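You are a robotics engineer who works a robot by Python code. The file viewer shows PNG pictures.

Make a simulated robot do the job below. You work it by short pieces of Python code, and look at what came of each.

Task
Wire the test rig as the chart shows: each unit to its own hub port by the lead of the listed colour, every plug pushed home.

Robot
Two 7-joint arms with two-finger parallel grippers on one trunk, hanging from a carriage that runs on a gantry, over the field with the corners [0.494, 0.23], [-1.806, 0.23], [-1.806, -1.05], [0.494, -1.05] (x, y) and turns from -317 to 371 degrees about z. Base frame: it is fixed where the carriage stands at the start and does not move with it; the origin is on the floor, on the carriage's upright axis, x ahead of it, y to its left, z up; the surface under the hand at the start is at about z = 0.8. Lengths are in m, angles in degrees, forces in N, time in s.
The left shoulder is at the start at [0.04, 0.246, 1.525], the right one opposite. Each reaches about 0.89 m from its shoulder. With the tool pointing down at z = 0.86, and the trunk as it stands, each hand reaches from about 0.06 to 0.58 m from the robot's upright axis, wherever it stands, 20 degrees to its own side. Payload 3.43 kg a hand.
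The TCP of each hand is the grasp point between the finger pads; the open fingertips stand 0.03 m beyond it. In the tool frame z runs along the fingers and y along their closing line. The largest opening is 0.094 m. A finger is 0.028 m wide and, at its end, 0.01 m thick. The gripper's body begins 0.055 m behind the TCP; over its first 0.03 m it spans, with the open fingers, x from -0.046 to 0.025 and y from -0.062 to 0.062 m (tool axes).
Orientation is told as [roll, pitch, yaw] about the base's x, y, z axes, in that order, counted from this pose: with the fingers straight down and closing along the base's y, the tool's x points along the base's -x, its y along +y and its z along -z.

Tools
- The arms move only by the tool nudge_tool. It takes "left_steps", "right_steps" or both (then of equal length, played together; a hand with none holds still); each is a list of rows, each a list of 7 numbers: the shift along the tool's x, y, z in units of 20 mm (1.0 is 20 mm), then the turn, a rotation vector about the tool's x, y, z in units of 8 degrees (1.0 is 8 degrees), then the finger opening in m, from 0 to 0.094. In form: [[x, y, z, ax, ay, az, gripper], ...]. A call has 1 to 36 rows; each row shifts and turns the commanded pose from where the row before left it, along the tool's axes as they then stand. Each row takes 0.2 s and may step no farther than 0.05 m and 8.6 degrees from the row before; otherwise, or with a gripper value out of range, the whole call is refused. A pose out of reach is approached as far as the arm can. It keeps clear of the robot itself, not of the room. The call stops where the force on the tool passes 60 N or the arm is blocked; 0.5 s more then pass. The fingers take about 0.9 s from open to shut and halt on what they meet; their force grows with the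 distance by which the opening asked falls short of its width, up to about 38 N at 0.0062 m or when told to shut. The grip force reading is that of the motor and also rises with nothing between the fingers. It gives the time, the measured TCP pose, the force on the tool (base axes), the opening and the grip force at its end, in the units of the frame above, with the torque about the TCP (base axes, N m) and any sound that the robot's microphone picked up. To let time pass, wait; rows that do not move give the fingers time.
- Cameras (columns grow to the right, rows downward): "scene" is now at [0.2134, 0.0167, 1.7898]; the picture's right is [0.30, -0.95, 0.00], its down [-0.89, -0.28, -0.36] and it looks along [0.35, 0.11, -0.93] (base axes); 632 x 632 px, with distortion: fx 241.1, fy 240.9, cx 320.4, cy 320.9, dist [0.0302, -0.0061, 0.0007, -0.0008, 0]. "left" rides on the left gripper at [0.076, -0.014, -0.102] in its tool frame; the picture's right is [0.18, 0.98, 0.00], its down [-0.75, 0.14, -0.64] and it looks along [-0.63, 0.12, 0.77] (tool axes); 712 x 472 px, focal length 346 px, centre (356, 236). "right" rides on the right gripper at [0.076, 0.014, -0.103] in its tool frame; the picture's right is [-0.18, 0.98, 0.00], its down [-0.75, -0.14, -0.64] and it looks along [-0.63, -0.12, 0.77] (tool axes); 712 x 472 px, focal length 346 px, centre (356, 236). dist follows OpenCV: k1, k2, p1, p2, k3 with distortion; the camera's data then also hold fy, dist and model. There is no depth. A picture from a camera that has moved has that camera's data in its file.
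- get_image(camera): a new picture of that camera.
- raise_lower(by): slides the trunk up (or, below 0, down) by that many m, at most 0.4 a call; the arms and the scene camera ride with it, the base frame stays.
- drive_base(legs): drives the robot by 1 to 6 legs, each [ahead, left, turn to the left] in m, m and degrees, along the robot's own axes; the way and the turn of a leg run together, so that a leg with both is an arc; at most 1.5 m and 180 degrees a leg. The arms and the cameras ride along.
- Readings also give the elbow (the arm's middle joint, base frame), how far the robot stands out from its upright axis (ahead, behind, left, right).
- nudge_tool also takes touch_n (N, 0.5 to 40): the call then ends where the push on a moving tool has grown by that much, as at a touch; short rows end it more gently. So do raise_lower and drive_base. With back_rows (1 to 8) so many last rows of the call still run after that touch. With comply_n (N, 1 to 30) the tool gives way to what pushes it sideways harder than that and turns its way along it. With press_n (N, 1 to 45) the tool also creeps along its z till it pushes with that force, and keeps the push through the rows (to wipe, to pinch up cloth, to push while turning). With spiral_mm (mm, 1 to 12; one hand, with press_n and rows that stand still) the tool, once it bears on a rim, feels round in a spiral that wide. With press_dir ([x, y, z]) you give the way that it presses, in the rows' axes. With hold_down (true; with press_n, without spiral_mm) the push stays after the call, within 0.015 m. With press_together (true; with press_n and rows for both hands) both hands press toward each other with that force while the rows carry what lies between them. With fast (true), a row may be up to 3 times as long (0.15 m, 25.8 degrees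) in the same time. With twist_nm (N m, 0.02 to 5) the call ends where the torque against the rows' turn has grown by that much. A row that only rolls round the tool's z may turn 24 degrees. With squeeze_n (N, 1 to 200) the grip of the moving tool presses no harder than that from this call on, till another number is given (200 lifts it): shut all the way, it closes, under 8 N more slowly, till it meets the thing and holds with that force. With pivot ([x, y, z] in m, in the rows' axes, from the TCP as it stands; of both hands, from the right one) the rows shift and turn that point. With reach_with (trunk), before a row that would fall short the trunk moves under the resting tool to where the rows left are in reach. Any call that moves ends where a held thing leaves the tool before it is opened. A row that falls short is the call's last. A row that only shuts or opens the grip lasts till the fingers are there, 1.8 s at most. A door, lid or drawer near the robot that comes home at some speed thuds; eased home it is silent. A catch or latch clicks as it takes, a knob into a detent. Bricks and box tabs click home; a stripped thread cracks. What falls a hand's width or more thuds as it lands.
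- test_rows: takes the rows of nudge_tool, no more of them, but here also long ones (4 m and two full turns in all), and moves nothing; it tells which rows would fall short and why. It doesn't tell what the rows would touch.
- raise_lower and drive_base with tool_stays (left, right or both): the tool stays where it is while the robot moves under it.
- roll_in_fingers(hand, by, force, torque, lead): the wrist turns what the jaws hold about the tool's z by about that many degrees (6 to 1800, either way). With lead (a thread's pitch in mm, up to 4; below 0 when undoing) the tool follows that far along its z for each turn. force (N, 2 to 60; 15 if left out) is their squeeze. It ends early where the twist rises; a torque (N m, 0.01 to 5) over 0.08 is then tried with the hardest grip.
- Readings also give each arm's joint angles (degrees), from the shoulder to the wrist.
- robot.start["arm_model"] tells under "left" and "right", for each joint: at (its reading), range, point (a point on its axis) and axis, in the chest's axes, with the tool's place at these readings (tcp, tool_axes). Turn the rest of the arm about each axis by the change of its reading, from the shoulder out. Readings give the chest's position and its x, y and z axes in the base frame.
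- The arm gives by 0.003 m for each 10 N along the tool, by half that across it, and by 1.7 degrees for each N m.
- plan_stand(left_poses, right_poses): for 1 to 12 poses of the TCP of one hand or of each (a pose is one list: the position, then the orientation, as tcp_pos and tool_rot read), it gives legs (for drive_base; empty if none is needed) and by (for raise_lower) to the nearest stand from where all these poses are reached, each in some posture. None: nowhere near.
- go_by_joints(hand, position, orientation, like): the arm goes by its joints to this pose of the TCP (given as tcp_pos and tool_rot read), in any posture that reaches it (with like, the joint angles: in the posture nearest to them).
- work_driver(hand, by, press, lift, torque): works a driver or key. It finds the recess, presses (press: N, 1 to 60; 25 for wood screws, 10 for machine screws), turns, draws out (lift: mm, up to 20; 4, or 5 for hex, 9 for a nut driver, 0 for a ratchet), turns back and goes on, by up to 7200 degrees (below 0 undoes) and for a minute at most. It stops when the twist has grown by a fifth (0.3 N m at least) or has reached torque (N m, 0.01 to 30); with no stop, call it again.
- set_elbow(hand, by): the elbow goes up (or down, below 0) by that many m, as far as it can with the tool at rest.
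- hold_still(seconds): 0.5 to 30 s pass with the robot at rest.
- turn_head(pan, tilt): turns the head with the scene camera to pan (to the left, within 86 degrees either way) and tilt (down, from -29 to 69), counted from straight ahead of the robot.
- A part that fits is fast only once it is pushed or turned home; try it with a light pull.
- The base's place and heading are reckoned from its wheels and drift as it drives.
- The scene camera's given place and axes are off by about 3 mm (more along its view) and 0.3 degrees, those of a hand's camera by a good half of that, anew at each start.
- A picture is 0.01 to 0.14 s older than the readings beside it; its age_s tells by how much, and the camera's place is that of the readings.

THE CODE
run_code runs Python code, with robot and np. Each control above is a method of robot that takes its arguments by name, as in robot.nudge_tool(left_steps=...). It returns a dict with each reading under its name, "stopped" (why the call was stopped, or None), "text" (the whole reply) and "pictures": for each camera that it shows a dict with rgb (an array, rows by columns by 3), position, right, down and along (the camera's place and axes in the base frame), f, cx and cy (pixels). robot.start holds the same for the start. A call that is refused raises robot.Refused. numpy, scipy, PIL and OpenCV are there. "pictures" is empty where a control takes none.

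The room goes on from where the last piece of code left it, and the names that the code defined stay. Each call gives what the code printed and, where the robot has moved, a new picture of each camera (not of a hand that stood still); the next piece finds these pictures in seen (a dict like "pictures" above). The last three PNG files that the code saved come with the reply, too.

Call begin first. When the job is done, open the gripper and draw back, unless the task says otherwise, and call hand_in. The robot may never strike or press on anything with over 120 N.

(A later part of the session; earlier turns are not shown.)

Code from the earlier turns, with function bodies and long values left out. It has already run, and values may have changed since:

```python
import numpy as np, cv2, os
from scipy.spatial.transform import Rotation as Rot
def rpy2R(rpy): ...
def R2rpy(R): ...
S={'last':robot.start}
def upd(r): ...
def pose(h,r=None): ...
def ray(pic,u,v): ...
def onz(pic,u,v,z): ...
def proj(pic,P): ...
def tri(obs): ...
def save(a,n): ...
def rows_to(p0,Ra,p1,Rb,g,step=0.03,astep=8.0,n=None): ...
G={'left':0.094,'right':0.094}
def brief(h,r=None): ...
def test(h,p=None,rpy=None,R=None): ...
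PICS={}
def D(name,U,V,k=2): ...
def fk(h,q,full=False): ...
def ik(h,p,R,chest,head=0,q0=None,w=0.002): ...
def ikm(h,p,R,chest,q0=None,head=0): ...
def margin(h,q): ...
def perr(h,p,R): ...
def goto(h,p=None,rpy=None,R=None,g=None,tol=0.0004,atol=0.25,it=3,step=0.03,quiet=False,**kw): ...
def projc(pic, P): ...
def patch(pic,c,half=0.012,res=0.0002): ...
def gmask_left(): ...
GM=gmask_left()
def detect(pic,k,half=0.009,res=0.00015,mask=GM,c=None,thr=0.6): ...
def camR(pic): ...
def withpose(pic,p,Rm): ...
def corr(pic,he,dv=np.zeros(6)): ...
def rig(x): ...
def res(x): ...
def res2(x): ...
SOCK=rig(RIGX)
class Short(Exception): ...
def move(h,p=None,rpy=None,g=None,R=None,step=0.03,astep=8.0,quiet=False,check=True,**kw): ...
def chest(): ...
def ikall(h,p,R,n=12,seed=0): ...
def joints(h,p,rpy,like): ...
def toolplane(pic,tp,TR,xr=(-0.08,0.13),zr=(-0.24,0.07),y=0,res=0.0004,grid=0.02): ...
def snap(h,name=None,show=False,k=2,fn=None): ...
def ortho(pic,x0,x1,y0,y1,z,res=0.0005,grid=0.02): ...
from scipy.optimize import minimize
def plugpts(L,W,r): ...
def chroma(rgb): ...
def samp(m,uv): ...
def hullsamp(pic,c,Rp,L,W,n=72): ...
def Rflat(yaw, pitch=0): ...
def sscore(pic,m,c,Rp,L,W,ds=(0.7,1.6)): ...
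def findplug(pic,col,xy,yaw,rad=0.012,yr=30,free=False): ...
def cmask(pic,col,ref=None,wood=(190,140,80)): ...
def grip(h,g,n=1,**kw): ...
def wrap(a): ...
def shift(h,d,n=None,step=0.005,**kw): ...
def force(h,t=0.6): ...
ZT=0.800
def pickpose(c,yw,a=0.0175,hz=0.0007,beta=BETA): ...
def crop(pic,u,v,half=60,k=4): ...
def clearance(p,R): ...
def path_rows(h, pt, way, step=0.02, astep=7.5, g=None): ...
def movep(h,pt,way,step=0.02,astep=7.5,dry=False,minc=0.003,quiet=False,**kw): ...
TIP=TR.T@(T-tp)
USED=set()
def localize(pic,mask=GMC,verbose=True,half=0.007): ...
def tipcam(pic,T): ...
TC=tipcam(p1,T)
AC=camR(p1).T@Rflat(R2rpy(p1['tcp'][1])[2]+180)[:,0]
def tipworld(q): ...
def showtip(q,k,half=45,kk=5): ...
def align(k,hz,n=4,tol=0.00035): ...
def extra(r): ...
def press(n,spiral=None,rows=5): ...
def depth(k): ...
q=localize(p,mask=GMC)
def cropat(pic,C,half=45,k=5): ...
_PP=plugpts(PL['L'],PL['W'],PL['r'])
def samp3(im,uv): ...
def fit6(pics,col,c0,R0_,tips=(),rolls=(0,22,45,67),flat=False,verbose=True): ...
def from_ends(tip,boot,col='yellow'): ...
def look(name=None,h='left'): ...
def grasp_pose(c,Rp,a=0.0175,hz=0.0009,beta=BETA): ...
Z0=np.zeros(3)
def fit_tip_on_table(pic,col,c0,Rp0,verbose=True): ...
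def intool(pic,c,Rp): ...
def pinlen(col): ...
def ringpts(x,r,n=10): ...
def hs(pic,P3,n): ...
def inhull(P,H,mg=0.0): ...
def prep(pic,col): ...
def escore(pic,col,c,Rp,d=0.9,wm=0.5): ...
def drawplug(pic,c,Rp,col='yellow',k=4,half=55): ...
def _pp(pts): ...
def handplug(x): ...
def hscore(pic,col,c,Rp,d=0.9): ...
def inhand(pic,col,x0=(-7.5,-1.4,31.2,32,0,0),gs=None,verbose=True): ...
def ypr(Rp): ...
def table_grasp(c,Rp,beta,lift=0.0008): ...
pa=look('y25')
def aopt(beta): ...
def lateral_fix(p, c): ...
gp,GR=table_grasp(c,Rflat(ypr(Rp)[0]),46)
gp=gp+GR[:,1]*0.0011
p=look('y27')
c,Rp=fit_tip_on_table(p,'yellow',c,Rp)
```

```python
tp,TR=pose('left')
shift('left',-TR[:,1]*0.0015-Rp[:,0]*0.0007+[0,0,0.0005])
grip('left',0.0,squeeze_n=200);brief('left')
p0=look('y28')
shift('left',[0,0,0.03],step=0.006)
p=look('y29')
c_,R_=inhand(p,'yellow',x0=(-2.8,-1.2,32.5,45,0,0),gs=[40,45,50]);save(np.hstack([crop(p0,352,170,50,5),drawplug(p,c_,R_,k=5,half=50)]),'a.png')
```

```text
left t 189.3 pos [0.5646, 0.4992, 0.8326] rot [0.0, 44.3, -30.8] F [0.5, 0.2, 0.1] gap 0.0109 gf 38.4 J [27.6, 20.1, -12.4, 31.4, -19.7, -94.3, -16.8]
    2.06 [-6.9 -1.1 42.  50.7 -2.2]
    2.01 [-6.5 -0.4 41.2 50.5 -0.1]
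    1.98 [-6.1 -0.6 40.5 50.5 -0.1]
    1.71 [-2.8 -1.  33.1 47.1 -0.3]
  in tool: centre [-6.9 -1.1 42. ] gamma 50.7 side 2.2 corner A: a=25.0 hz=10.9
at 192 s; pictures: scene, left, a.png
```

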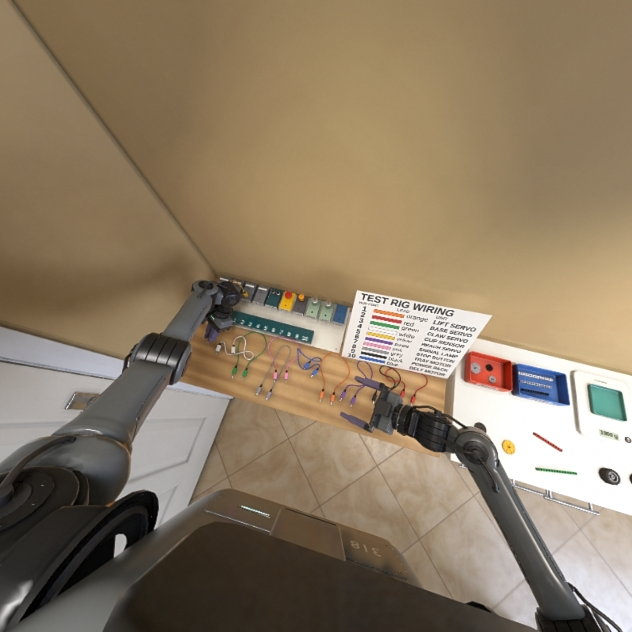

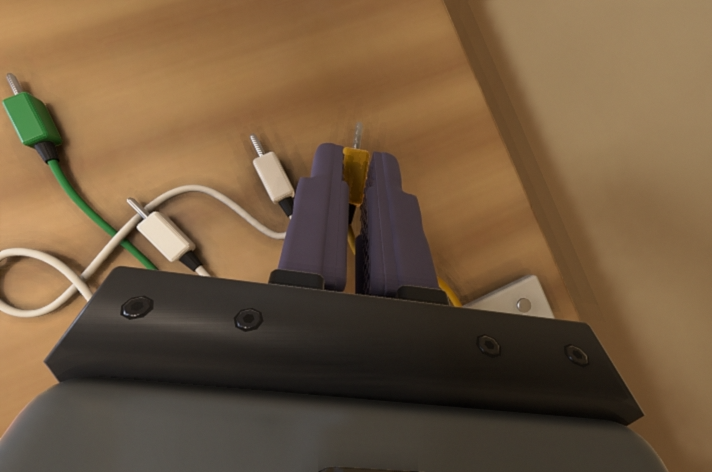

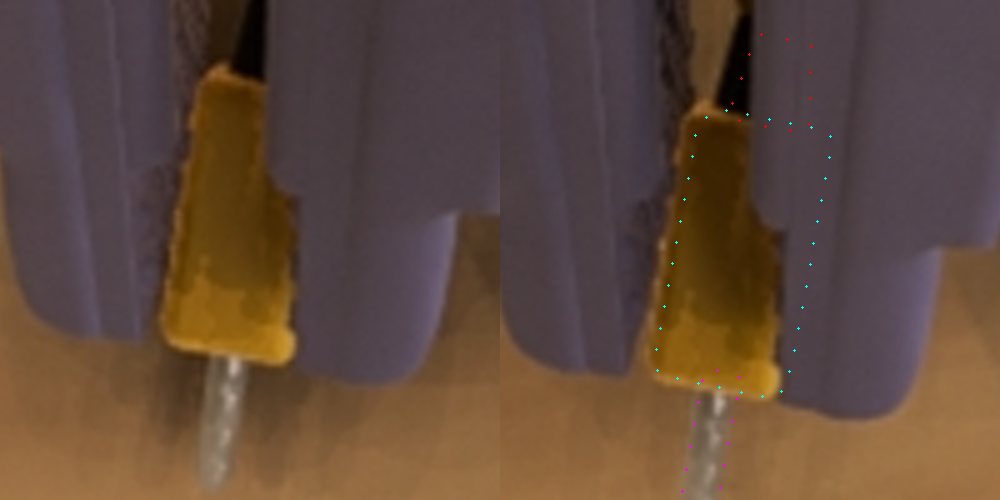

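```python
def inhand_tab(pic,col,c,pitch=0.0):
    # plug just gripped on the table: its height and lean are known, it is centred by the pads
    prep(pic,col);tp,TR=pic['tcp'];yw=R2rpy(TR)[2]+180
    Rq=Rflat(yw,pitch);c0=c-TR[:,1]*((c-tp)@TR[:,1]+0.0012)
    def un(x): return c0+Rq[:,0]*x[0]/1000+Rq[:,1]*x[1]/1000,Rq@Rot.from_euler('z',x[2]*3,degrees=True).as_matrix()
    def f(x,d): return -hscore(pic,col,*un(x),d)+0.05*x[1]**2+0.1*x[2]**2+0.01*x[0]**2
    x=min([np.array([a,0,0.]) for a in np.arange(-4,4.1,0.5)],key=lambda x:f(x,1.3))
    for d,sz in((1.3,0.6),(0.9,0.3)):
        s=minimize(f,x,args=(d,),method='Nelder-Mead',options=dict(initial_simplex=np.vstack([x,x+np.eye(3)*sz]),xatol=0.02,fatol=3e-4));x=s.x
    c1,R1=un(x);print('  inhand shift',np.round(x*[1,1,3],1),'score %.2f'%-s.fun);intool(pic,c1,R1);return c1,R1
H={}
def setheld(pic,col,c1,R1):
    global TC,AC,TIP
    tp,TR=pic['tcp'];T=c1+R1[:,0]*(0.012+pinlen(col))
    TC=tipcam(pic,T);AC=camR(pic).T@R1[:,0];TIP=TR.T@(T-tp);at=TR.T@R1[:,0]
    H.update(col=col,gam=np.degrees(np.arctan2(at[0],at[2])),ct=TR.T@(c1-tp),Rt=TR.T@R1,ref=pic['rgb'].copy())
    print('  held',col,'tip',np.round(TIP*1000,1),'gamma %.1f'%H['gam'])
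def drawheld(pic,k=4,half=55):
    tp,TR=pic['tcp'];return drawplug(pic,tp+TR@H['ct'],TR@H['Rt'],H['col'],k,half)
c1,R1=inhand_tab(p0,'yellow',c);setheld(p0,'yellow',c1,R1)
k='h5';RI=rpy2R([0,-H['gam'],0])
way=[([0.54,0.49,0.86],rpy2R([0,15,-20])),([0.58,0.40,0.875],RI),(SOCK[k]+[0,0,0.035],RI),(SOCK[k]+[0,0,0.012],RI)]
movep('left',TIP,way,step=0.015)
q=align(k,0.008,n=2,tol=0.0006)
save(np.hstack([drawheld(p0),drawheld(q),showtip(q,k,44,5)]),'a.png')
```

```text
inhand shift [-0.3 -1.  -1.2] score 1.60
  in tool: centre [-3.1 -0.2 33.9] gamma 45.7 side 1.2 corner A: a=22.5 hz=1.2
  held yellow tip [15.5  0.4 52.1] gamma 45.7
Traceback (most recent call last):
  File "code55", line 24, in <module>
    movep('left',TIP,way,step=0.015)
    ~~~~~^^^^^^^^^^^^^^^^^^^^^^^^^^^
  File "code35", line 33, in movep
    if 'every row is in reach' not in t: raise Short(t)
                                         ^^^^^^^^^^^^^^
Short: left hand would fall short: row 4, 5, 6, 7, 8 (row 4: the arm would meet the robot's body; short by 0.009 m and 6.0 degrees; another posture of the arm reaches the last pose; with reach_with the robot looks for a place from which the rows are in reach)
at 192 s; pictures: scene
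```

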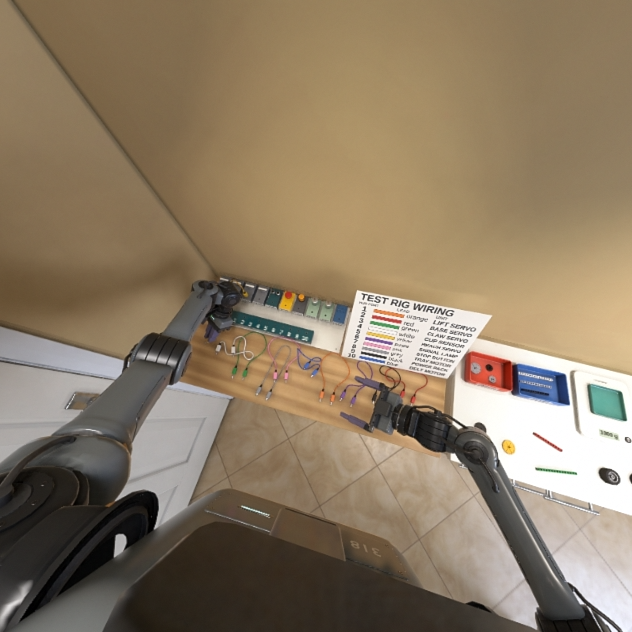

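```python
def ok_path(h,pt,way,step=0.02,minc=0.003):
    rows,cl=path_rows(h,np.array(pt,float),way,step,7.5)
    if min(cl.values())<minc: return False,'clear '+str({k:round(v,3) for k,v in cl.items() if v<minc})
    if len(rows)>36:
        rows,cl=path_rows(h,np.array(pt,float),way,0.04,8.5);rows=rows[:36]
    t=robot.test_rows(**{h+'_steps':rows})['text']
    return 'every row is in reach' in t,t
def first_ok(h,pt,ways,step=0.02,minc=0.003):
    for i,w in enumerate(ways):
        ok,t=ok_path(h,pt,w,step,minc)
        if ok: print('  path',i,'ok');return w
        if i<3: print('  path',i,t[:110])
    raise Short('no path')
end=[([0.59,0.40,0.875],RI),(SOCK[k]+[0,0,0.035],RI),(SOCK[k]+[0,0,0.012],RI)]
ways=[[([x,y,z],rpy2R([0,pt_,yw_]))]+end for z in(0.845,0.865) for x,y in((0.54,0.49),(0.52,0.46)) for pt_ in(10,-10,25) for yw_ in(-30,-50,-10)]
w=first_ok('left',TIP,ways);print([(np.round(a,3),np.round(R2rpy(b))) for a,b in w])
movep('left',TIP,w,step=0.015)
q=align(k,0.008,n=2,tol=0.0006)
save(np.hstack([drawheld(p0),drawheld(q),showtip(q,k,44,5)]),'a.png')
```

```text
path 0 ok
[(array([0.54 , 0.49 , 0.845]), array([  0.,  10., -30.])), (array([0.59 , 0.4  , 0.875]), array([  0., -46.,   0.])), (array([0.667, 0.322, 0.869]), array([  0., -46.,   0.])), (array([0.667, 0.322, 0.846]), array([  0., -46.,   0.]))]
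left t 197.4 pos [0.6398, 0.3217, 0.8943] rot [0.3, -45.7, -0.1] F [-0.2, 0.7, 0.0] gap 0.0109 gf 37.9 J [-14.1, -8.2, 17.9, 95.7, -14.0, -35.4, -8.1]
  align h5 err [ 3.5  -0.76 -5.23] tilt [-0.2  1.6] 12
  align h5 err [-0.36  0.2  -0.04] tilt [-0.2  1.6] 8
at 199 s; pictures: scene, left, a.png
```

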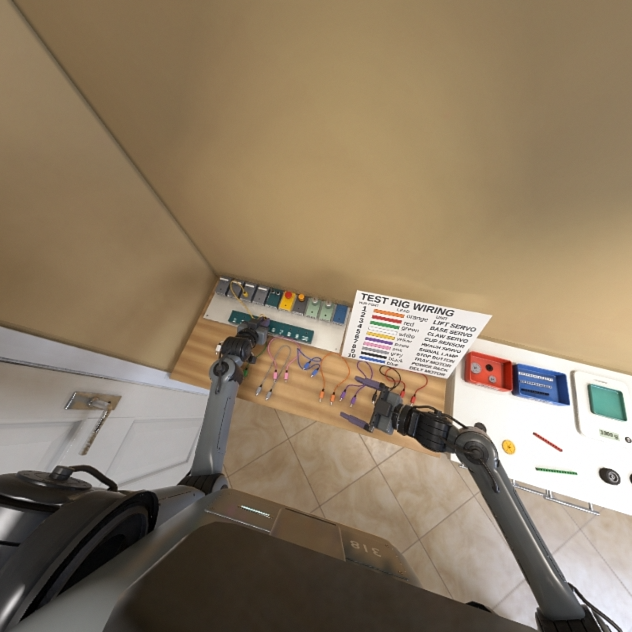

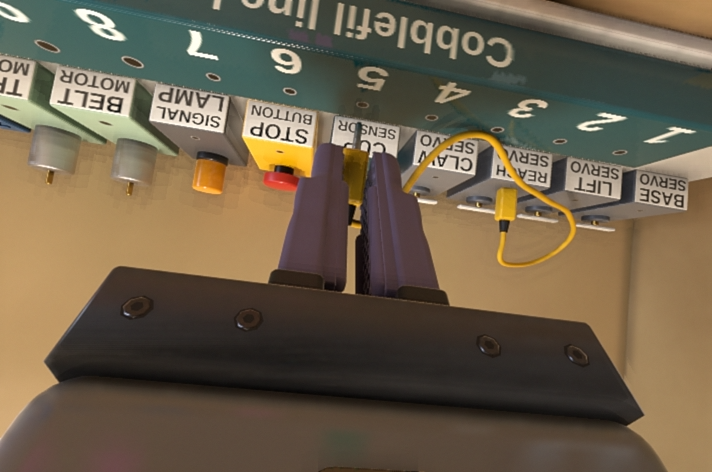

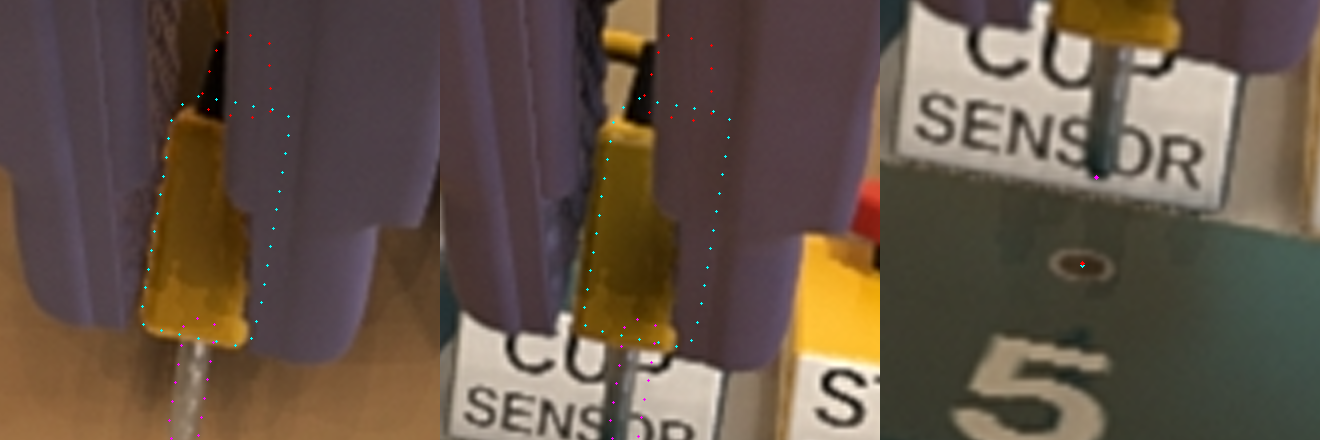

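```python
def gain(im,g=1.5): return np.clip(im.astype(float)*g,0,255).astype(np.uint8)
save(gain(np.hstack([crop(p0,356,172,60,6)[:,150:570],crop(q,356,172,60,6)[:,150:570]])),'a.png')
```

```text
at 199 s; pictures: a.png
```

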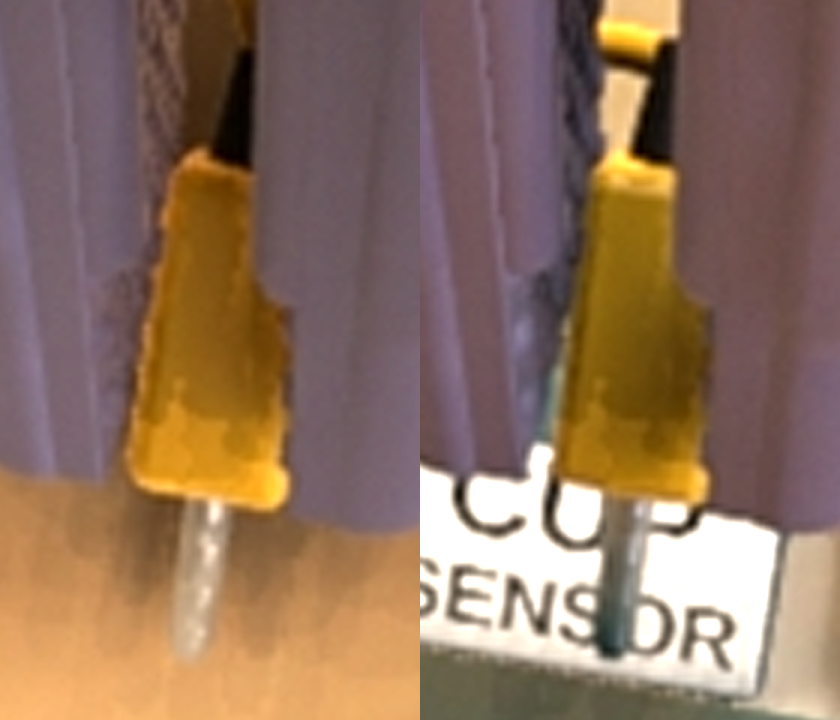

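```python
def insert(k,pn=15):
    q=localize(look(),verbose=False);T,ax=tipworld(q);e=SOCK[k]+[0,0,0.002]-T
    shift('left',e,step=0.002)
    r=shift('left',[0,0,-0.006],step=0.0007,touch_n=3);extra(r)
    q=depth(k);a=showtip(q,k,40,5)
    r=press(pn,3);snapd='snap' in r['text'] or 'click' in r['text']
    q=depth(k);T,ax=tipworld(q)
    return snapd,(SOCK[k]-T)[2],np.hstack([a,drawheld(q,4,50)])
shift('left',[0,0.0006,0])
sn,dp,im=insert(k);print(sn,dp);save(gain(im,1.3),'a.png')
```

```text
STOPPED: stopped in row 6 (left hand): the force on the tool changed by as much as was asked; the commanded pose now lies on the row's line, as far along as the tool got
stopped in row 6 (left hand): the force on the tool changed by as much as was asked; the commanded pose now lies on the row's line, as far along as the tool got
tip-socket mm [-1.64  0.33 -0.5 ] 0
STOPPED: stopped in row 5 (left hand): it sank and bears again, or is held from two sides; the commanded pose is now the measured one
the left tool went since the first touch: [-0.0028, -0.0007, -0.0141] | heard: snap | stopped in row 5 (left hand): it sank and bears again, or is held from two sides; the commanded pose is now the measured one
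left t 207.3 pos [0.6386, 0.322, 0.8672] rot [-0.4, -48.1, -0.2] F [-1.3, 1.1, 0.7] gap 0.0109 gf 37.8 J [-13.4, -7.1, 18.3, 89.5, -15.3, -27.9, -8.1]
tip-socket mm [ -1.74  -0.97 -13.95] 0
True 0.013954724025080245
at 207 s; pictures: scene, left, a.png
```

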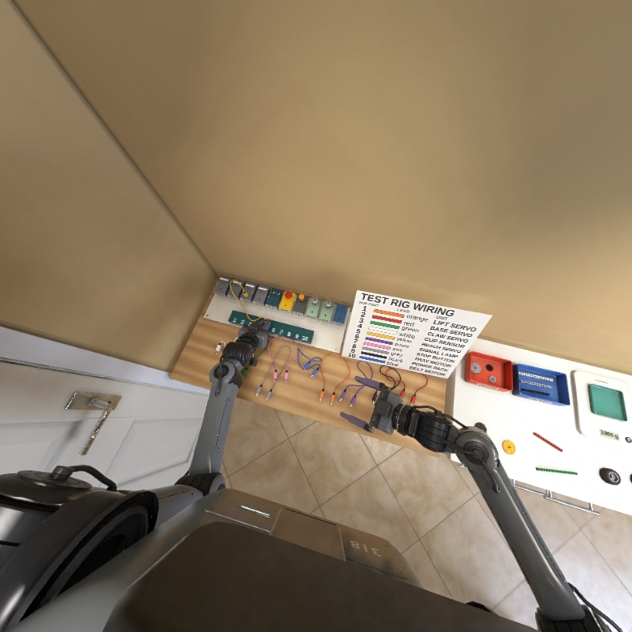

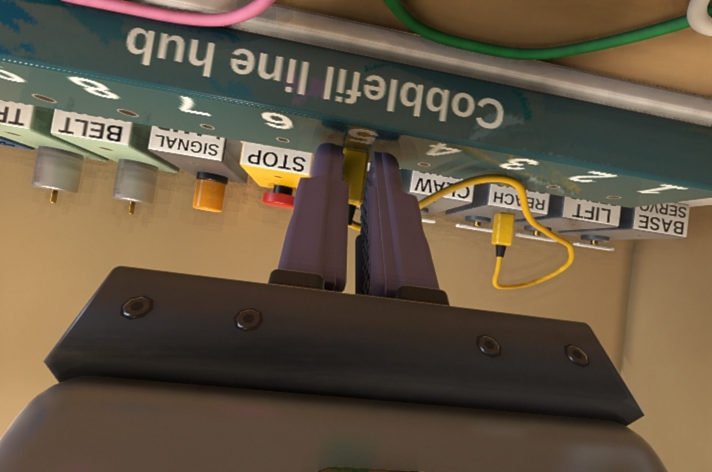

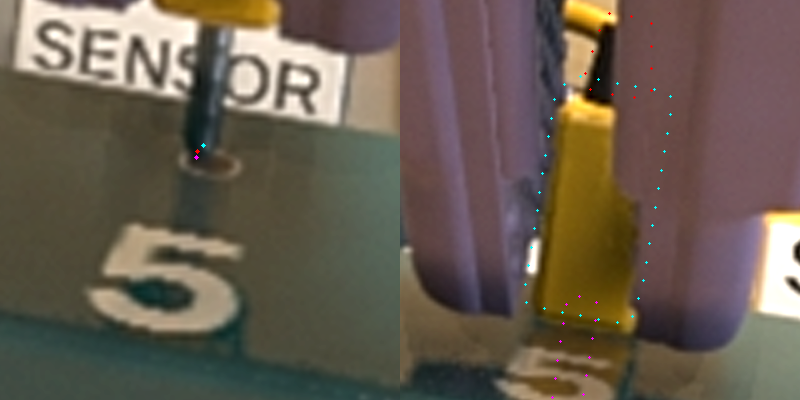

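```python
def release(k,back=0.05,g=0.022):
    grip('left',g);USED.add(k)
    tp,TR=pose('left');H['yaw_'+k]=R2rpy(TR)[2]
    shift('left',-TR[:,2]*back,step=0.008)
def seated(q,k,col):
    Rp=Rflat(H.get('yaw_'+k,0)+180,90);prep(q,col)
    zs=np.arange(-0.002,0.0061,0.00025);sc=[escore(q,col,SOCK[k]+[0,0,0.012+z],Rp) for z in zs]
    print(' seat',k,'best gap mm %.2f score %.2f'%(zs[np.argmax(sc)]*1000,max(sc)))
    return drawplug(q,SOCK[k]+[0,0,0.012],Rp,col,k=5,half=45)
r=press(16,rows=4)
release(k)
q=localize(look());a=seated(q,k,'yellow')
move('left',[0.58,0.36,0.97],[0,-20,0],g=0.094)
q=look('v1');save(a,'a.png')
```

```text
left t 208.3 pos [0.6384, 0.3221, 0.8668] rot [-0.4, -48.8, -0.3] F [-5.9, 1.0, 16.5] gap 0.0109 gf 37.8 J [-13.5, -7.1, 18.4, 89.1, -15.5, -26.6, -8.2]
 loc  d [0. 0. 0.] [0. 0. 0.]
 seat h5 best gap mm -2.00 score 1.05
left t 213.6 pos [0.5799, 0.3609, 0.9685] rot [-0.2, -19.8, -0.1] F [0.5, -0.1, 0.4] gap 0.0939 gf 0.1 J [-8.4, -11.3, 30.5, 112.3, -37.7, -80.8, 5.0]
at 214 s; pictures: scene, left, a.png
```

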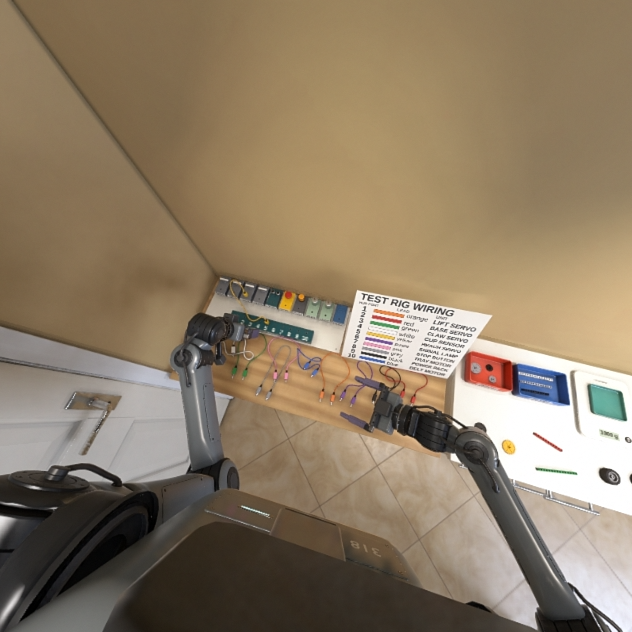

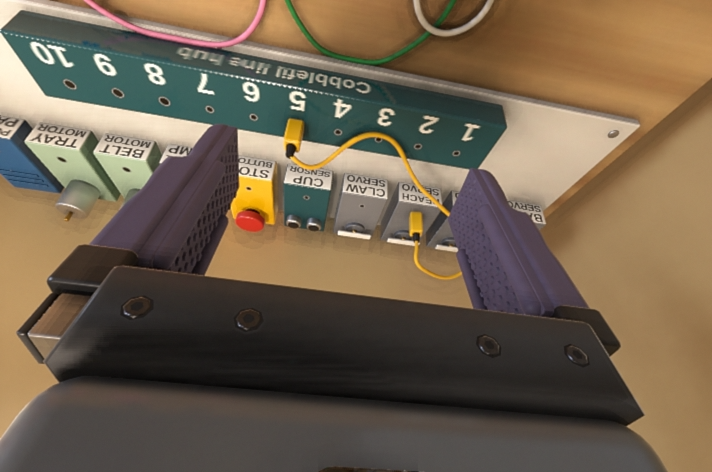

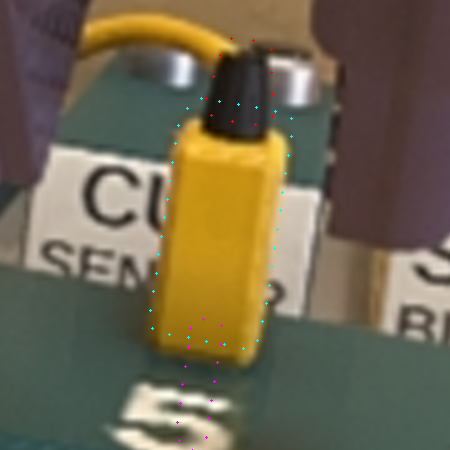

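```python
q=localize(PICS['v1'],mask=GM,half=0.012)
save(np.hstack([seated(q,'h5','yellow'),seated(q,'REACH','yellow')]),'a.png')
print(S['last']['text'])
```

```text
loc h1:0.0 h2:0.0 h4:0.1 h6:0.1 h7:0.0 d [ 0.4  1.  -0.3] [ 0.08 -0.01 -0.01]
 seat h5 best gap mm -2.00 score 0.95
 seat REACH best gap mm -2.00 score 0.75
time_s: 214.1
left_tcp_pos: [0.5798, 0.3609, 0.9684]
left_tool_rot: [-0.2, -19.7, -0.1]
left_wrist_force: [-0.1, -0.1, 0.4]
left_mean force: [0.12, 0.19, -0.14]
left_moment: [-0.01, -0.02, 0.02]
left_finger_gap: 0.0939
left_finger_force: 0.0
left_joint angles: [-8.4, -11.3, 30.5, 112.3, -37.7, -80.8, 5.1]
left_elbow: [0.1997, 0.2155, 1.1203]
right_tcp_pos: [0.4606, -0.0584, 1.0285]
right_tool_rot: [-0.1, -61.8, 80.3]
right_wrist_force: [0.3, -0.4, 0.5]
right_mean force: [-0.1, -0.15, -0.18]
right_moment: [0.0, 0.02, 0.0]
right_finger_gap: 0.094
right_finger_force: 0.0
right_joint angles: [-16.2, 40.7, -20.6, 120.0, -50.3, -4.3, 17.9]
right_elbow: [0.1808, -0.4381, 1.1919]
trunk travel left (down, up): [-0.607, 0.174]
robot x, y, heading: [0.179, 0.0197, 0.2]
stands out: [0.423, 0.094, 0.401, 0.541]
chest position: [0.1816, 0.0189, 1.4536]
chest axes: [[1.0, 0.0049, 0.0], [-0.0049, 1.0, 0.0], [0.0, 0.0, 1.0]]
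head pan, tilt: [15.1, 68.8]
stops so far: 1
at 214 s; pictures: a.png
```

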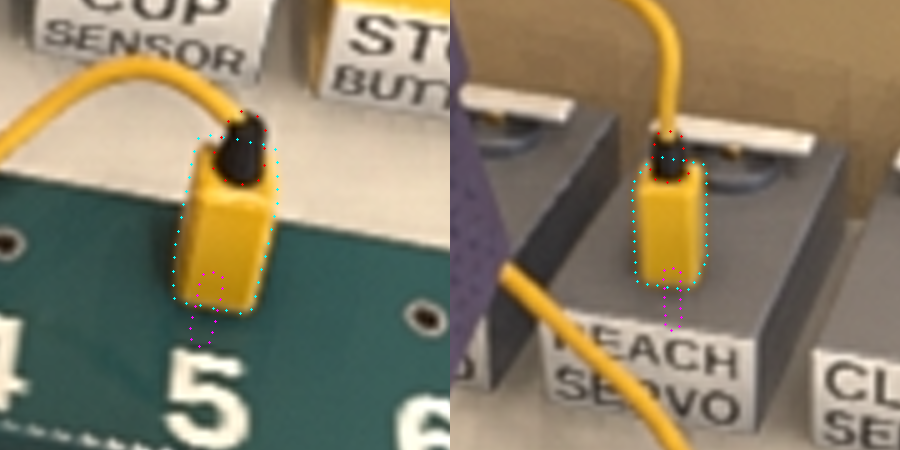

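```python
def seated(q,k,col,draw=True):
    prep(q,col);best=None
    for dy in(-10,0,10):
        Rp=Rflat(H.get('yaw_'+k,10)+180+dy,90);zs=np.arange(-0.002,0.0061,0.0002);sc=[]
        for z in zs:
            c=SOCK[k]+[0,0,0.012+z];P,N,Hh=hs(q,c+_PP@Rp.T,120);ax=proj(q,c-[0,0,0.01])[0]-proj(q,c)[0];ax/=np.linalg.norm(ax);m=N@ax>0.75;P,N=P[m],N[m]
            sc.append(np.mean(np.linalg.norm(samp3(q['lab'],P-.7*N)-samp3(q['lab'],P+.7*N),axis=1)*(0.3+samp(q['m'],P-1.5*N))))
        if best is None or max(sc)>best[0]: best=(max(sc),zs[np.argmax(sc)],Rp)
    print(' seat',k,col,'gap mm %.1f (edge %.0f)'%(best[1]*1000,best[0]))
    return drawplug(q,SOCK[k]+[0,0,0.012],best[2],col,k=4,half=40)
seated(q,'h5','yellow');seated(q,'REACH','yellow')
def trunk(z):
    d=z-chest()[2]
    if abs(d)>0.008: upd(robot.raise_lower(by=float(d),tool_stays='both'))
trunk(1.485)
move('left',[0.52,0.43,0.91],[0,0,0],g=0.094)
p=look('w0')
save(ortho(p,0.42,0.68,0.28,0.56,0.806,0.0004),'a.png')
```

```text
seat h5 yellow gap mm 0.4 (edge 35)
 seat REACH yellow gap mm 0.8 (edge 25)
left t 216.6 pos [0.522, 0.427, 0.91] rot [-0.5, -0.3, -0.2] F [0.4, 0.0, 0.0] gap 0.0939 gf 0.1 J [-5.7, -2.7, 34.7, 94.1, -36.2, -87.4, 0.8]
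at 217 s; pictures: scene, left, a.png
```

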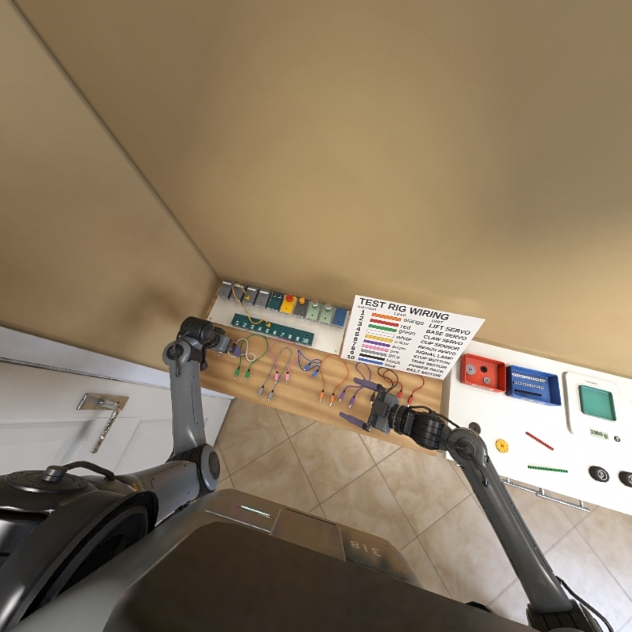

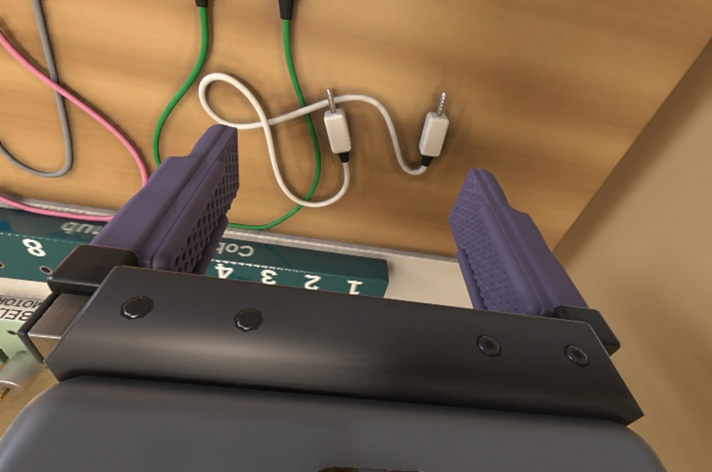

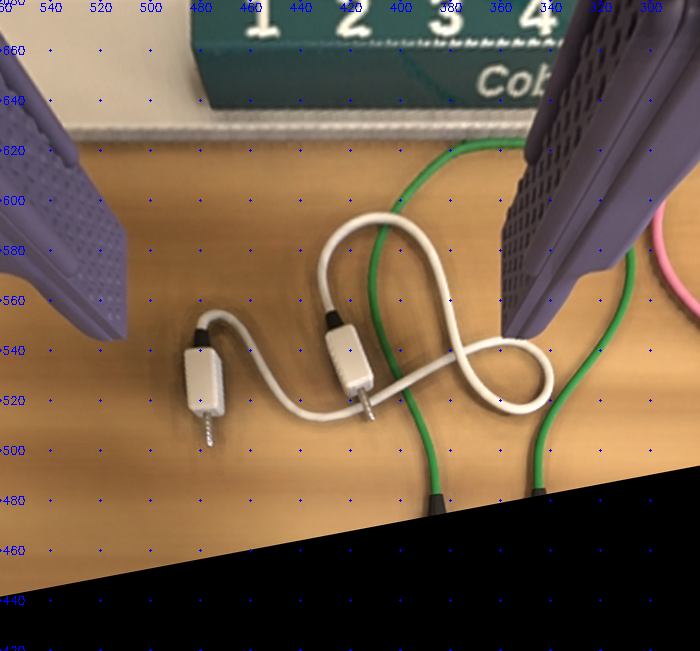

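```python
def fitflat(pic,col,xy,yw,rad=0.010,yr=25,verbose=True):
    import io,contextlib
    with contextlib.redirect_stdout(io.StringIO()): c,y,_=findplug(pic,col,xy,yw,rad=rad,yr=yr)
    prep(pic,col)
    un=lambda x:(np.array([c[0]+x[0]/1000,c[1]+x[1]/1000,ZT+0.006]),Rflat(y+x[2]*4))
    x=np.zeros(3)
    for wm,d,sz in((1.0,1.6,1.0),(0.3,0.9,0.5)):
        s=minimize(lambda x:-escore(pic,col,*un(x),d,wm),x,method='Nelder-Mead',options=dict(initial_simplex=np.vstack([x,x+np.eye(3)*sz]),xatol=0.03,fatol=3e-4));x=s.x
    c1,R1=un(x);H['score']=-s.fun
    if verbose: print(' ',col,'flat at',np.round(c1[:2],4),'yaw %.1f score %.2f'%(ypr(R1)[0],-s.fun))
    return c1,R1
def down_grasp(h,col,c,Rp,hz=0.003,back=0.0,g=0.026,flip=False,refit=True):
    ty=wrap(ypr(Rp)[0]-(0 if flip else 180));R=rpy2R([0,0,ty])
    tgt=lambda c,Rp,z:np.r_[(c-Rp[:,0]*back)[:2],ZT+0.03+z]+R[:,1]*(0.001 if h=='left' else 0)
    G[h]=g;movep(h,Z0,[(tgt(c,Rp,0.035),R)],quiet=True)
    if refit:
        p=look(h=h);c,Rp=fitflat(p,col,c[:2],ypr(Rp)[0],rad=0.005,yr=10);H['im']=drawplug(p,c,Rp,col,3,55)
        ty=wrap(ypr(Rp)[0]-(0 if flip else 180));R=rpy2R([0,0,ty])
    goto(h,tgt(c,Rp,0.016),R=R,it=1,step=0.01,quiet=True)
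    goto(h,tgt(c,Rp,hz),R=R,it=1,step=0.004,quiet=True,touch_n=6)
    grip(h,0.0,squeeze_n=15);brief(h);H['hz']=hz
    gap=S['last'][h+'_finger_gap']
    if not 0.009<gap<0.0135: raise Short('gap %.4f'%gap)
    shift(h,[0,0,0.02],step=0.007)
def lay(h,xy,ty,via=(),g=0.03):
    z=ZT+0.03+H['hz']
    way=[(np.array(v[:3]),rpy2R([0,0,v[3]])) for v in via]+[(np.array([xy[0],xy[1],z+0.015]),rpy2R([0,0,ty]))]
    movep(h,Z0,way,step=0.015,astep=6,quiet=True)
    goto(h,[xy[0],xy[1],z+0.001],[0,0,ty],it=1,step=0.005,quiet=True,touch_n=4)
    grip(h,g);shift(h,[0,0,0.045],step=0.01);brief(h)
c,Rp=fitflat(p,'white',(0.537,0.42),200)
down_grasp('left','white',c,Rp,hz=0.0045,back=0.002,g=0.024)
lay('left',(0.455,0.485),-100,via=[(0.50,0.44,0.862,-35)])
p=look('w1');c,Rp=fitflat(p,'white',(0.456,0.49),92,rad=0.016,yr=35)
save(np.hstack([H['im'],drawplug(p,c,Rp,'white',3,55)]),'a.png')
```

```text
white flat at [0.5357 0.4202] yaw -158.2 score 1.41
  white flat at [0.537  0.4207] yaw -158.9 score 1.53
left t 223.0 pos [0.539, 0.422, 0.8336] rot [0.1, -0.3, 20.6] F [0.1, 0.5, 0.0] gap 0.0114 gf 13.1 J [-4.6, 3.7, 23.7, 77.9, -19.2, -74.1, 15.5]
left t 232.7 pos [0.4539, 0.4858, 0.8803] rot [0.0, 0.0, -100.2] F [0.5, 0.6, 0.3] gap 0.0304 gf 0.0 J [-17.2, 30.1, 16.2, 85.6, -68.5, -54.4, -44.6]
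  white flat at [0.4535 0.4885] yaw 119.5 score 1.09
at 233 s; pictures: scene, left, a.png
```

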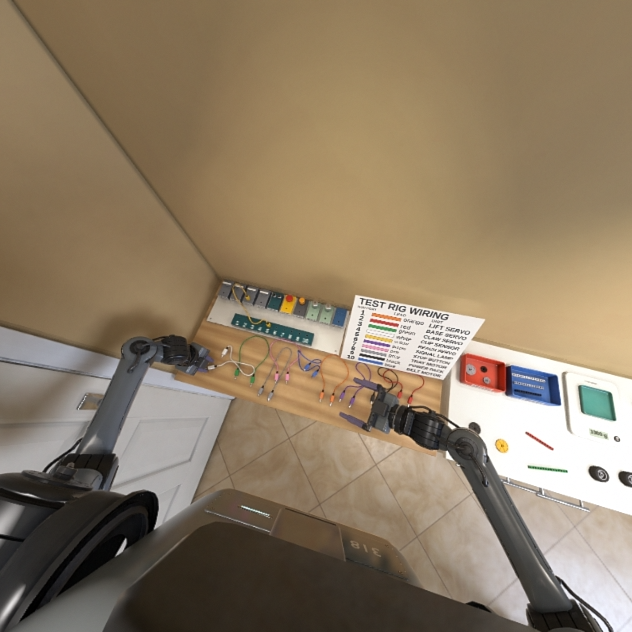

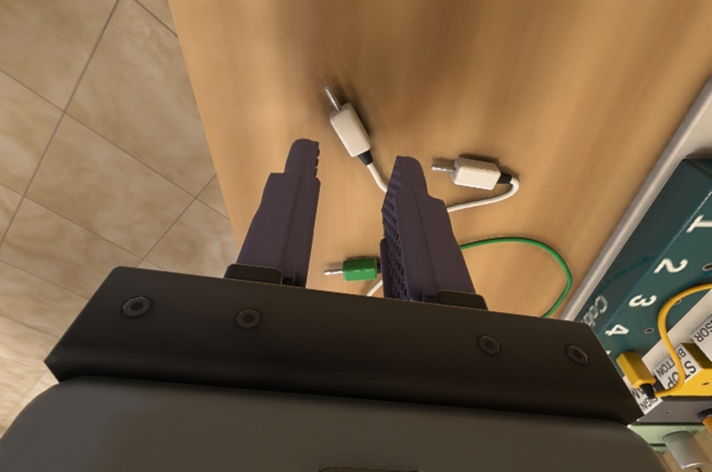

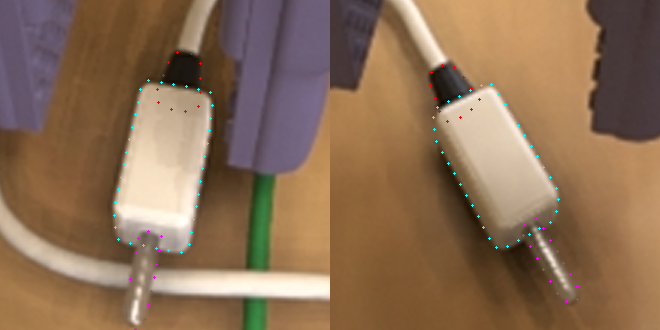

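```python
def hover(col,c,Rp,beta,g=0.028,zs=0.03):
    gp,GR=table_grasp(c,Rflat(ypr(Rp)[0]),beta);G['left']=g
    p0,Ra=pose('left');yw=R2rpy(GR)[2];y0=R2rpy(Ra)[2]
    end=[(gp+[0,0,zs+0.015],GR),(gp+[0,0,zs],GR),(gp,GR)]
    ways=[end]+[[(np.r_[gp[:2],z],rpy2R([0,pt_,yy]))]+end for z in(0.89,0.87) for pt_ in(0,20,-15) for yy in(yw,yw-25,yw-50,yw+25)]
    w=first_ok('left',Z0,ways,minc=0.002)
    movep('left',Z0,w[:-1],minc=0.002)
    p=look();c,Rp=fit_tip_on_table(p,col,c,Rp);intool(p,c,Rp);H['im']=drawplug(p,c,Rp,col,3,55)
    return c,Rp
def lower(col,c,Rp,beta):
    gp,GR=table_grasp(c,Rflat(ypr(Rp)[0]),beta);gp=gp+GR[:,1]*0.001
    goto('left',gp+[0,0,0.014],R=GR,it=1,step=0.008,quiet=True)
    goto('left',gp+[0,0,0.005],R=GR,it=1,step=0.004,quiet=True,touch_n=5)
    r=shift('left',[0,0,-0.008],step=0.0007,touch_n=2.5);print('  touch z %.4f expected %.4f'%(pose('left')[0][2],gp[2]-0.0008))
    shift('left',[0,0,0.0011])
    for i in range(3):
        p=look();c,Rp=fit_tip_on_table(p,col,c,Rp);intool(p,c,Rp)
        tp,TR=p['tcp'];A=Rp.T@(tp+TR@[-0.014,0,0.03]-c);a=0.012-A[0];at=TR.T@Rp[:,0];gm=np.degrees(np.arctan2(at[0],at[2]))
        da=aopt(gm)+0.0004-a;dy=(c-tp)@TR[:,1]+0.001
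        if (abs(da)<0.001 and abs(dy)<0.002) or i==2 or abs(da)>0.006: break
        shift('left',-Rflat(ypr(Rp)[0])[:,0]*da+TR[:,1]*dy,step=0.002)
    H['im2']=drawplug(p,c,Rp,col,3,55);H['da']=da
    return c,Rp
def close_lift(col,c,Rp,lift=0.03):
    grip('left',0.0,squeeze_n=200);brief('left')
    p0=look();c1,R1=inhand_tab(p0,col,c,max(0,ypr(Rp)[1]) if ypr(Rp)[1]>4 else 0);setheld(p0,col,c1,R1)
    shift('left',[0,0,lift],step=0.006);p=look()
    H['im3']=np.hstack([drawheld(p0,3,55),drawheld(p,3,55)])
c,Rp=hover('white',c,Rp,32)
c,Rp=lower('white',c,Rp,32)
if abs(H['da'])<0.002: close_lift('white',c,Rp)
save(gain(np.hstack([H['im'],H['im2'],H['im3']]),1.2),'a.png')
```

```text
path 0 ok
left t 237.1 pos [0.4657, 0.4695, 0.8581] rot [0.1, 57.5, -60.2] F [-0.7, -1.2, 0.7] gap 0.0282 gf 0.0 J [6.1, 30.2, -41.0, 66.4, 3.4, -103.9, -34.6]
white c [0.4547 0.4878 0.8064] ypr [119.1   1.7  -0.5] [np.float64(1.57), np.float64(1.57), np.float64(1.57)]
  in tool: centre [-32.3  -0.5  45.6] gamma 30.8 side 0.6 corner A: a=16.1 hz=29.7
STOPPED: stopped in row 10 (left hand): the force on the tool changed by as much as was asked; the commanded pose now lies on the row's line, as far along as the tool got
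  touch z 0.8283 expected 0.8278
white c [0.454  0.488  0.8063] ypr [ 1.19e+02  1.40e+00 -1.00e-01] [np.float64(1.46), np.float64(1.45), np.float64(1.45)]
  in tool: centre [-5.6 -2.5 29.9] gamma 30.6 side 0.1 corner A: a=16.1 hz=-1.3
left t 244.9 pos [0.4672, 0.4695, 0.8268] rot [-0.6, 58.1, -61.2] F [-0.7, -0.4, 0.1] gap 0.011 gf 38.5 J [9.5, 26.3, -43.7, 55.8, 2.8, -98.5, -33.3]
  inhand shift [-0.6 -0.4  0.3] score 1.70
  in tool: centre [-5.8 -0.8 29.5] gamma 31.9 side 0.2 corner A: a=15.9 hz=-1.2
  held white tip [ 7.9 -0.7 51.6] gamma 31.9
at 247 s; pictures: scene, left, a.png
```

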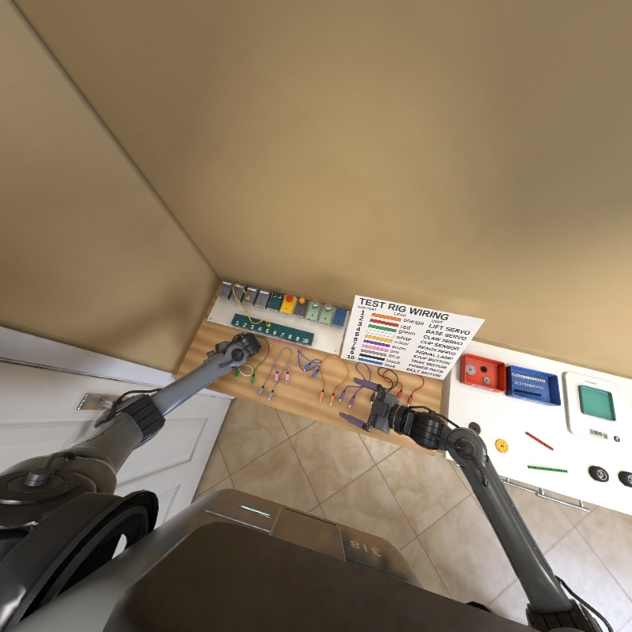

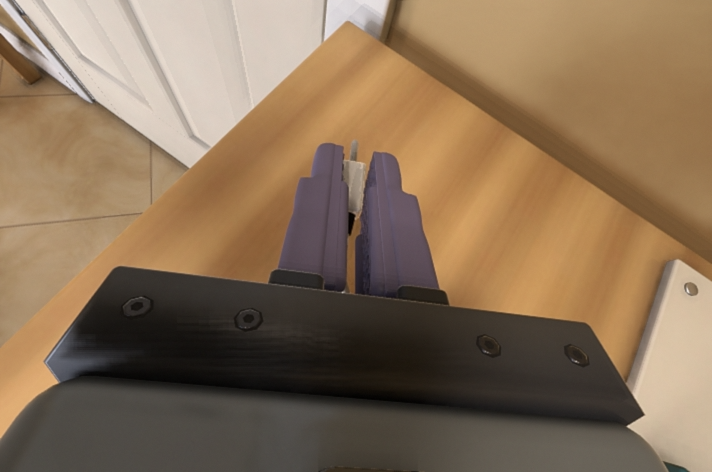

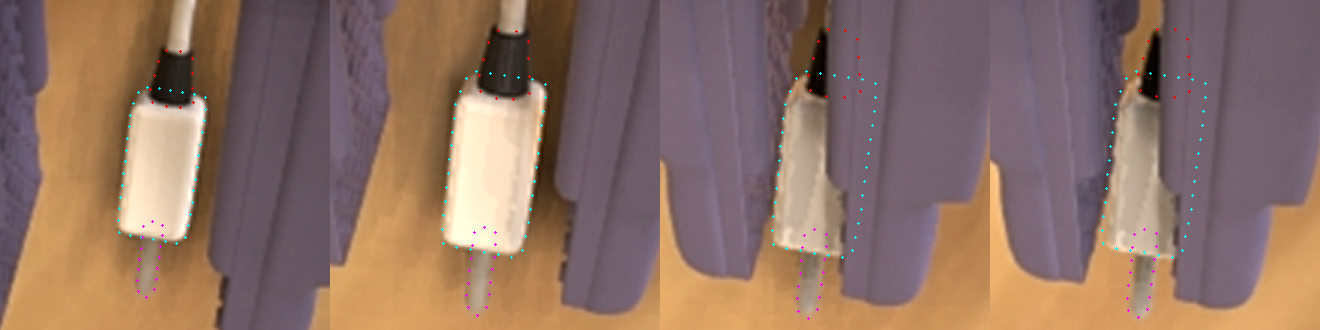

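```python
def inhand_tab(pic,col,gam,hz=0.0004,a0=None):
    prep(pic,col);tp,TR=pic['tcp'];a0=a0 or aopt(gam)
    _,Rt=handplug([0,0,0,gam,0,0]);c0=np.array([-0.014,-0.0009,0.03])-Rt@np.array([0.012-a0,0,-0.006+hz])
    def un(x): return tp+TR@(c0+Rt[:,0]*x[0]/1000+Rt[:,1]*x[1]/1000),TR@Rt@Rot.from_euler('z',x[2]*3,degrees=True).as_matrix()
    def f(x,d): return -hscore(pic,col,*un(x),d)+0.1*x[1]**2+0.2*x[2]**2+0.005*x[0]**2
    x=min([np.array([a,0,0.]) for a in np.arange(-5,5.1,0.5)],key=lambda x:f(x,1.3))
    for d,sz in((1.3,0.6),(0.9,0.3)):
        s=minimize(f,x,args=(d,),method='Nelder-Mead',options=dict(initial_simplex=np.vstack([x,x+np.eye(3)*sz]),xatol=0.02,fatol=3e-4));x=s.x
    c1,R1=un(x);print('  inhand shift',np.round(x*[1,1,3],1),'score %.2f'%-s.fun);intool(pic,c1,R1);return c1,R1
def close_lift(col,c,Rp,lift=0.03):
    grip('left',0.0,squeeze_n=200);brief('left')
    p0=look();pt=ypr(Rp)[1];gm=90-R2rpy(p0['tcp'][1])[1]-(pt if pt>5 else 0)
    c1,R1=inhand_tab(p0,col,gm,hz=0.0004 if pt<=5 else (Rp.T@(p0['tcp'][0]+p0['tcp'][1]@[-0.014,0,0.03]-c))[2]+0.006);setheld(p0,col,c1,R1)
    shift('left',[0,0,lift],step=0.006);p=look()
    H['im3']=np.hstack([drawheld(p0,3,55),drawheld(p,3,55)])
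p=snap('left');c1,R1=inhand_tab(p,'white',31.9);setheld(p,'white',c1,R1)
def carry(k,yaw,via=None,zc=0.90):
    RI=rpy2R([0,-H['gam'],yaw]);tp,TR=pose('left');T=tp+TR@TIP;y0=R2rpy(TR)[2];s=SOCK[k]
    hub=k.startswith('h')
    v=np.array(via) if via is not None else np.array([0.59,(T[1]+2*s[1])/3])
    end=[(np.r_[v,zc],RI),(np.r_[s[:2],zc-(0.02 if hub else 0.005)],RI),(s+[0,0,0.03],RI),(s+[0,0,0.014],RI)]
    ways=[[(np.r_[T[:2]*(1-f)+v*f,z],rpy2R([0,pt_,y0+dy]))]+end for z in(0.855,0.875,0.84) for f in(0.2,0.0) for pt_ in(15,-10,30) for dy in(20,0,-25,45)]
    w=first_ok('left',TIP,ways);movep('left',TIP,w,step=0.015)
    q=align(k,0.009,n=2,tol=0.0007)
    H['im4']=np.hstack([drawheld(q,4,55),showtip(q,k,44,5)]);return q
k='CUP';q=carry(k,20);save(gain(H['im4'],1.2),'a.png')
```

```text
inhand shift [ 0.3  0.2 -0.1] score 1.79
  in tool: centre [-6.4 -1.1 31.6] gamma 31.9 side 0.1 corner A: a=17.3 hz=0.4
  held white tip [ 7.3 -1.1 53.7] gamma 31.9
  path 0 left hand would fall short: row 14 (row 14: the arm would meet the robot's body; short by 0.006 m and 3.0 degr
  path 1 left hand would fall short: row 14 (row 14: the arm would meet the robot's body; short by 0.004 m and 3.0 degr
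  path 2 left hand would fall short: row 17 (row 17: the arm would meet the robot's body; short by 0.008 m and 7.0 degr
  path 9 ok
left t 255.3 pos [0.7311, 0.3255, 0.895] rot [0.5, -30.9, 18.0] F [0.4, -0.7, 0.0] gap 0.011 gf 37.9 J [6.8, -1.2, 2.4, 72.8, 15.1, -48.6, 1.3]
  align CUP err [ 6.88  0.49 -2.15] tilt [-1.2  0.4] 7
  align CUP err [ 0.88  0.06 -0.49] tilt [-1.1  0.3] 6
 loc h2:0.1 LIFT:0.0 h3:0.1 CLAW:0.1 STOP:0.1 LAMP:0.0 d [ 1.2  0.3 -0. ] [ 0.02  0.04 -0.08]
  align CUP err [-0.31  0.8   0.59] tilt [-1.2  0.3] 6
at 258 s; pictures: scene, left, a.png
```

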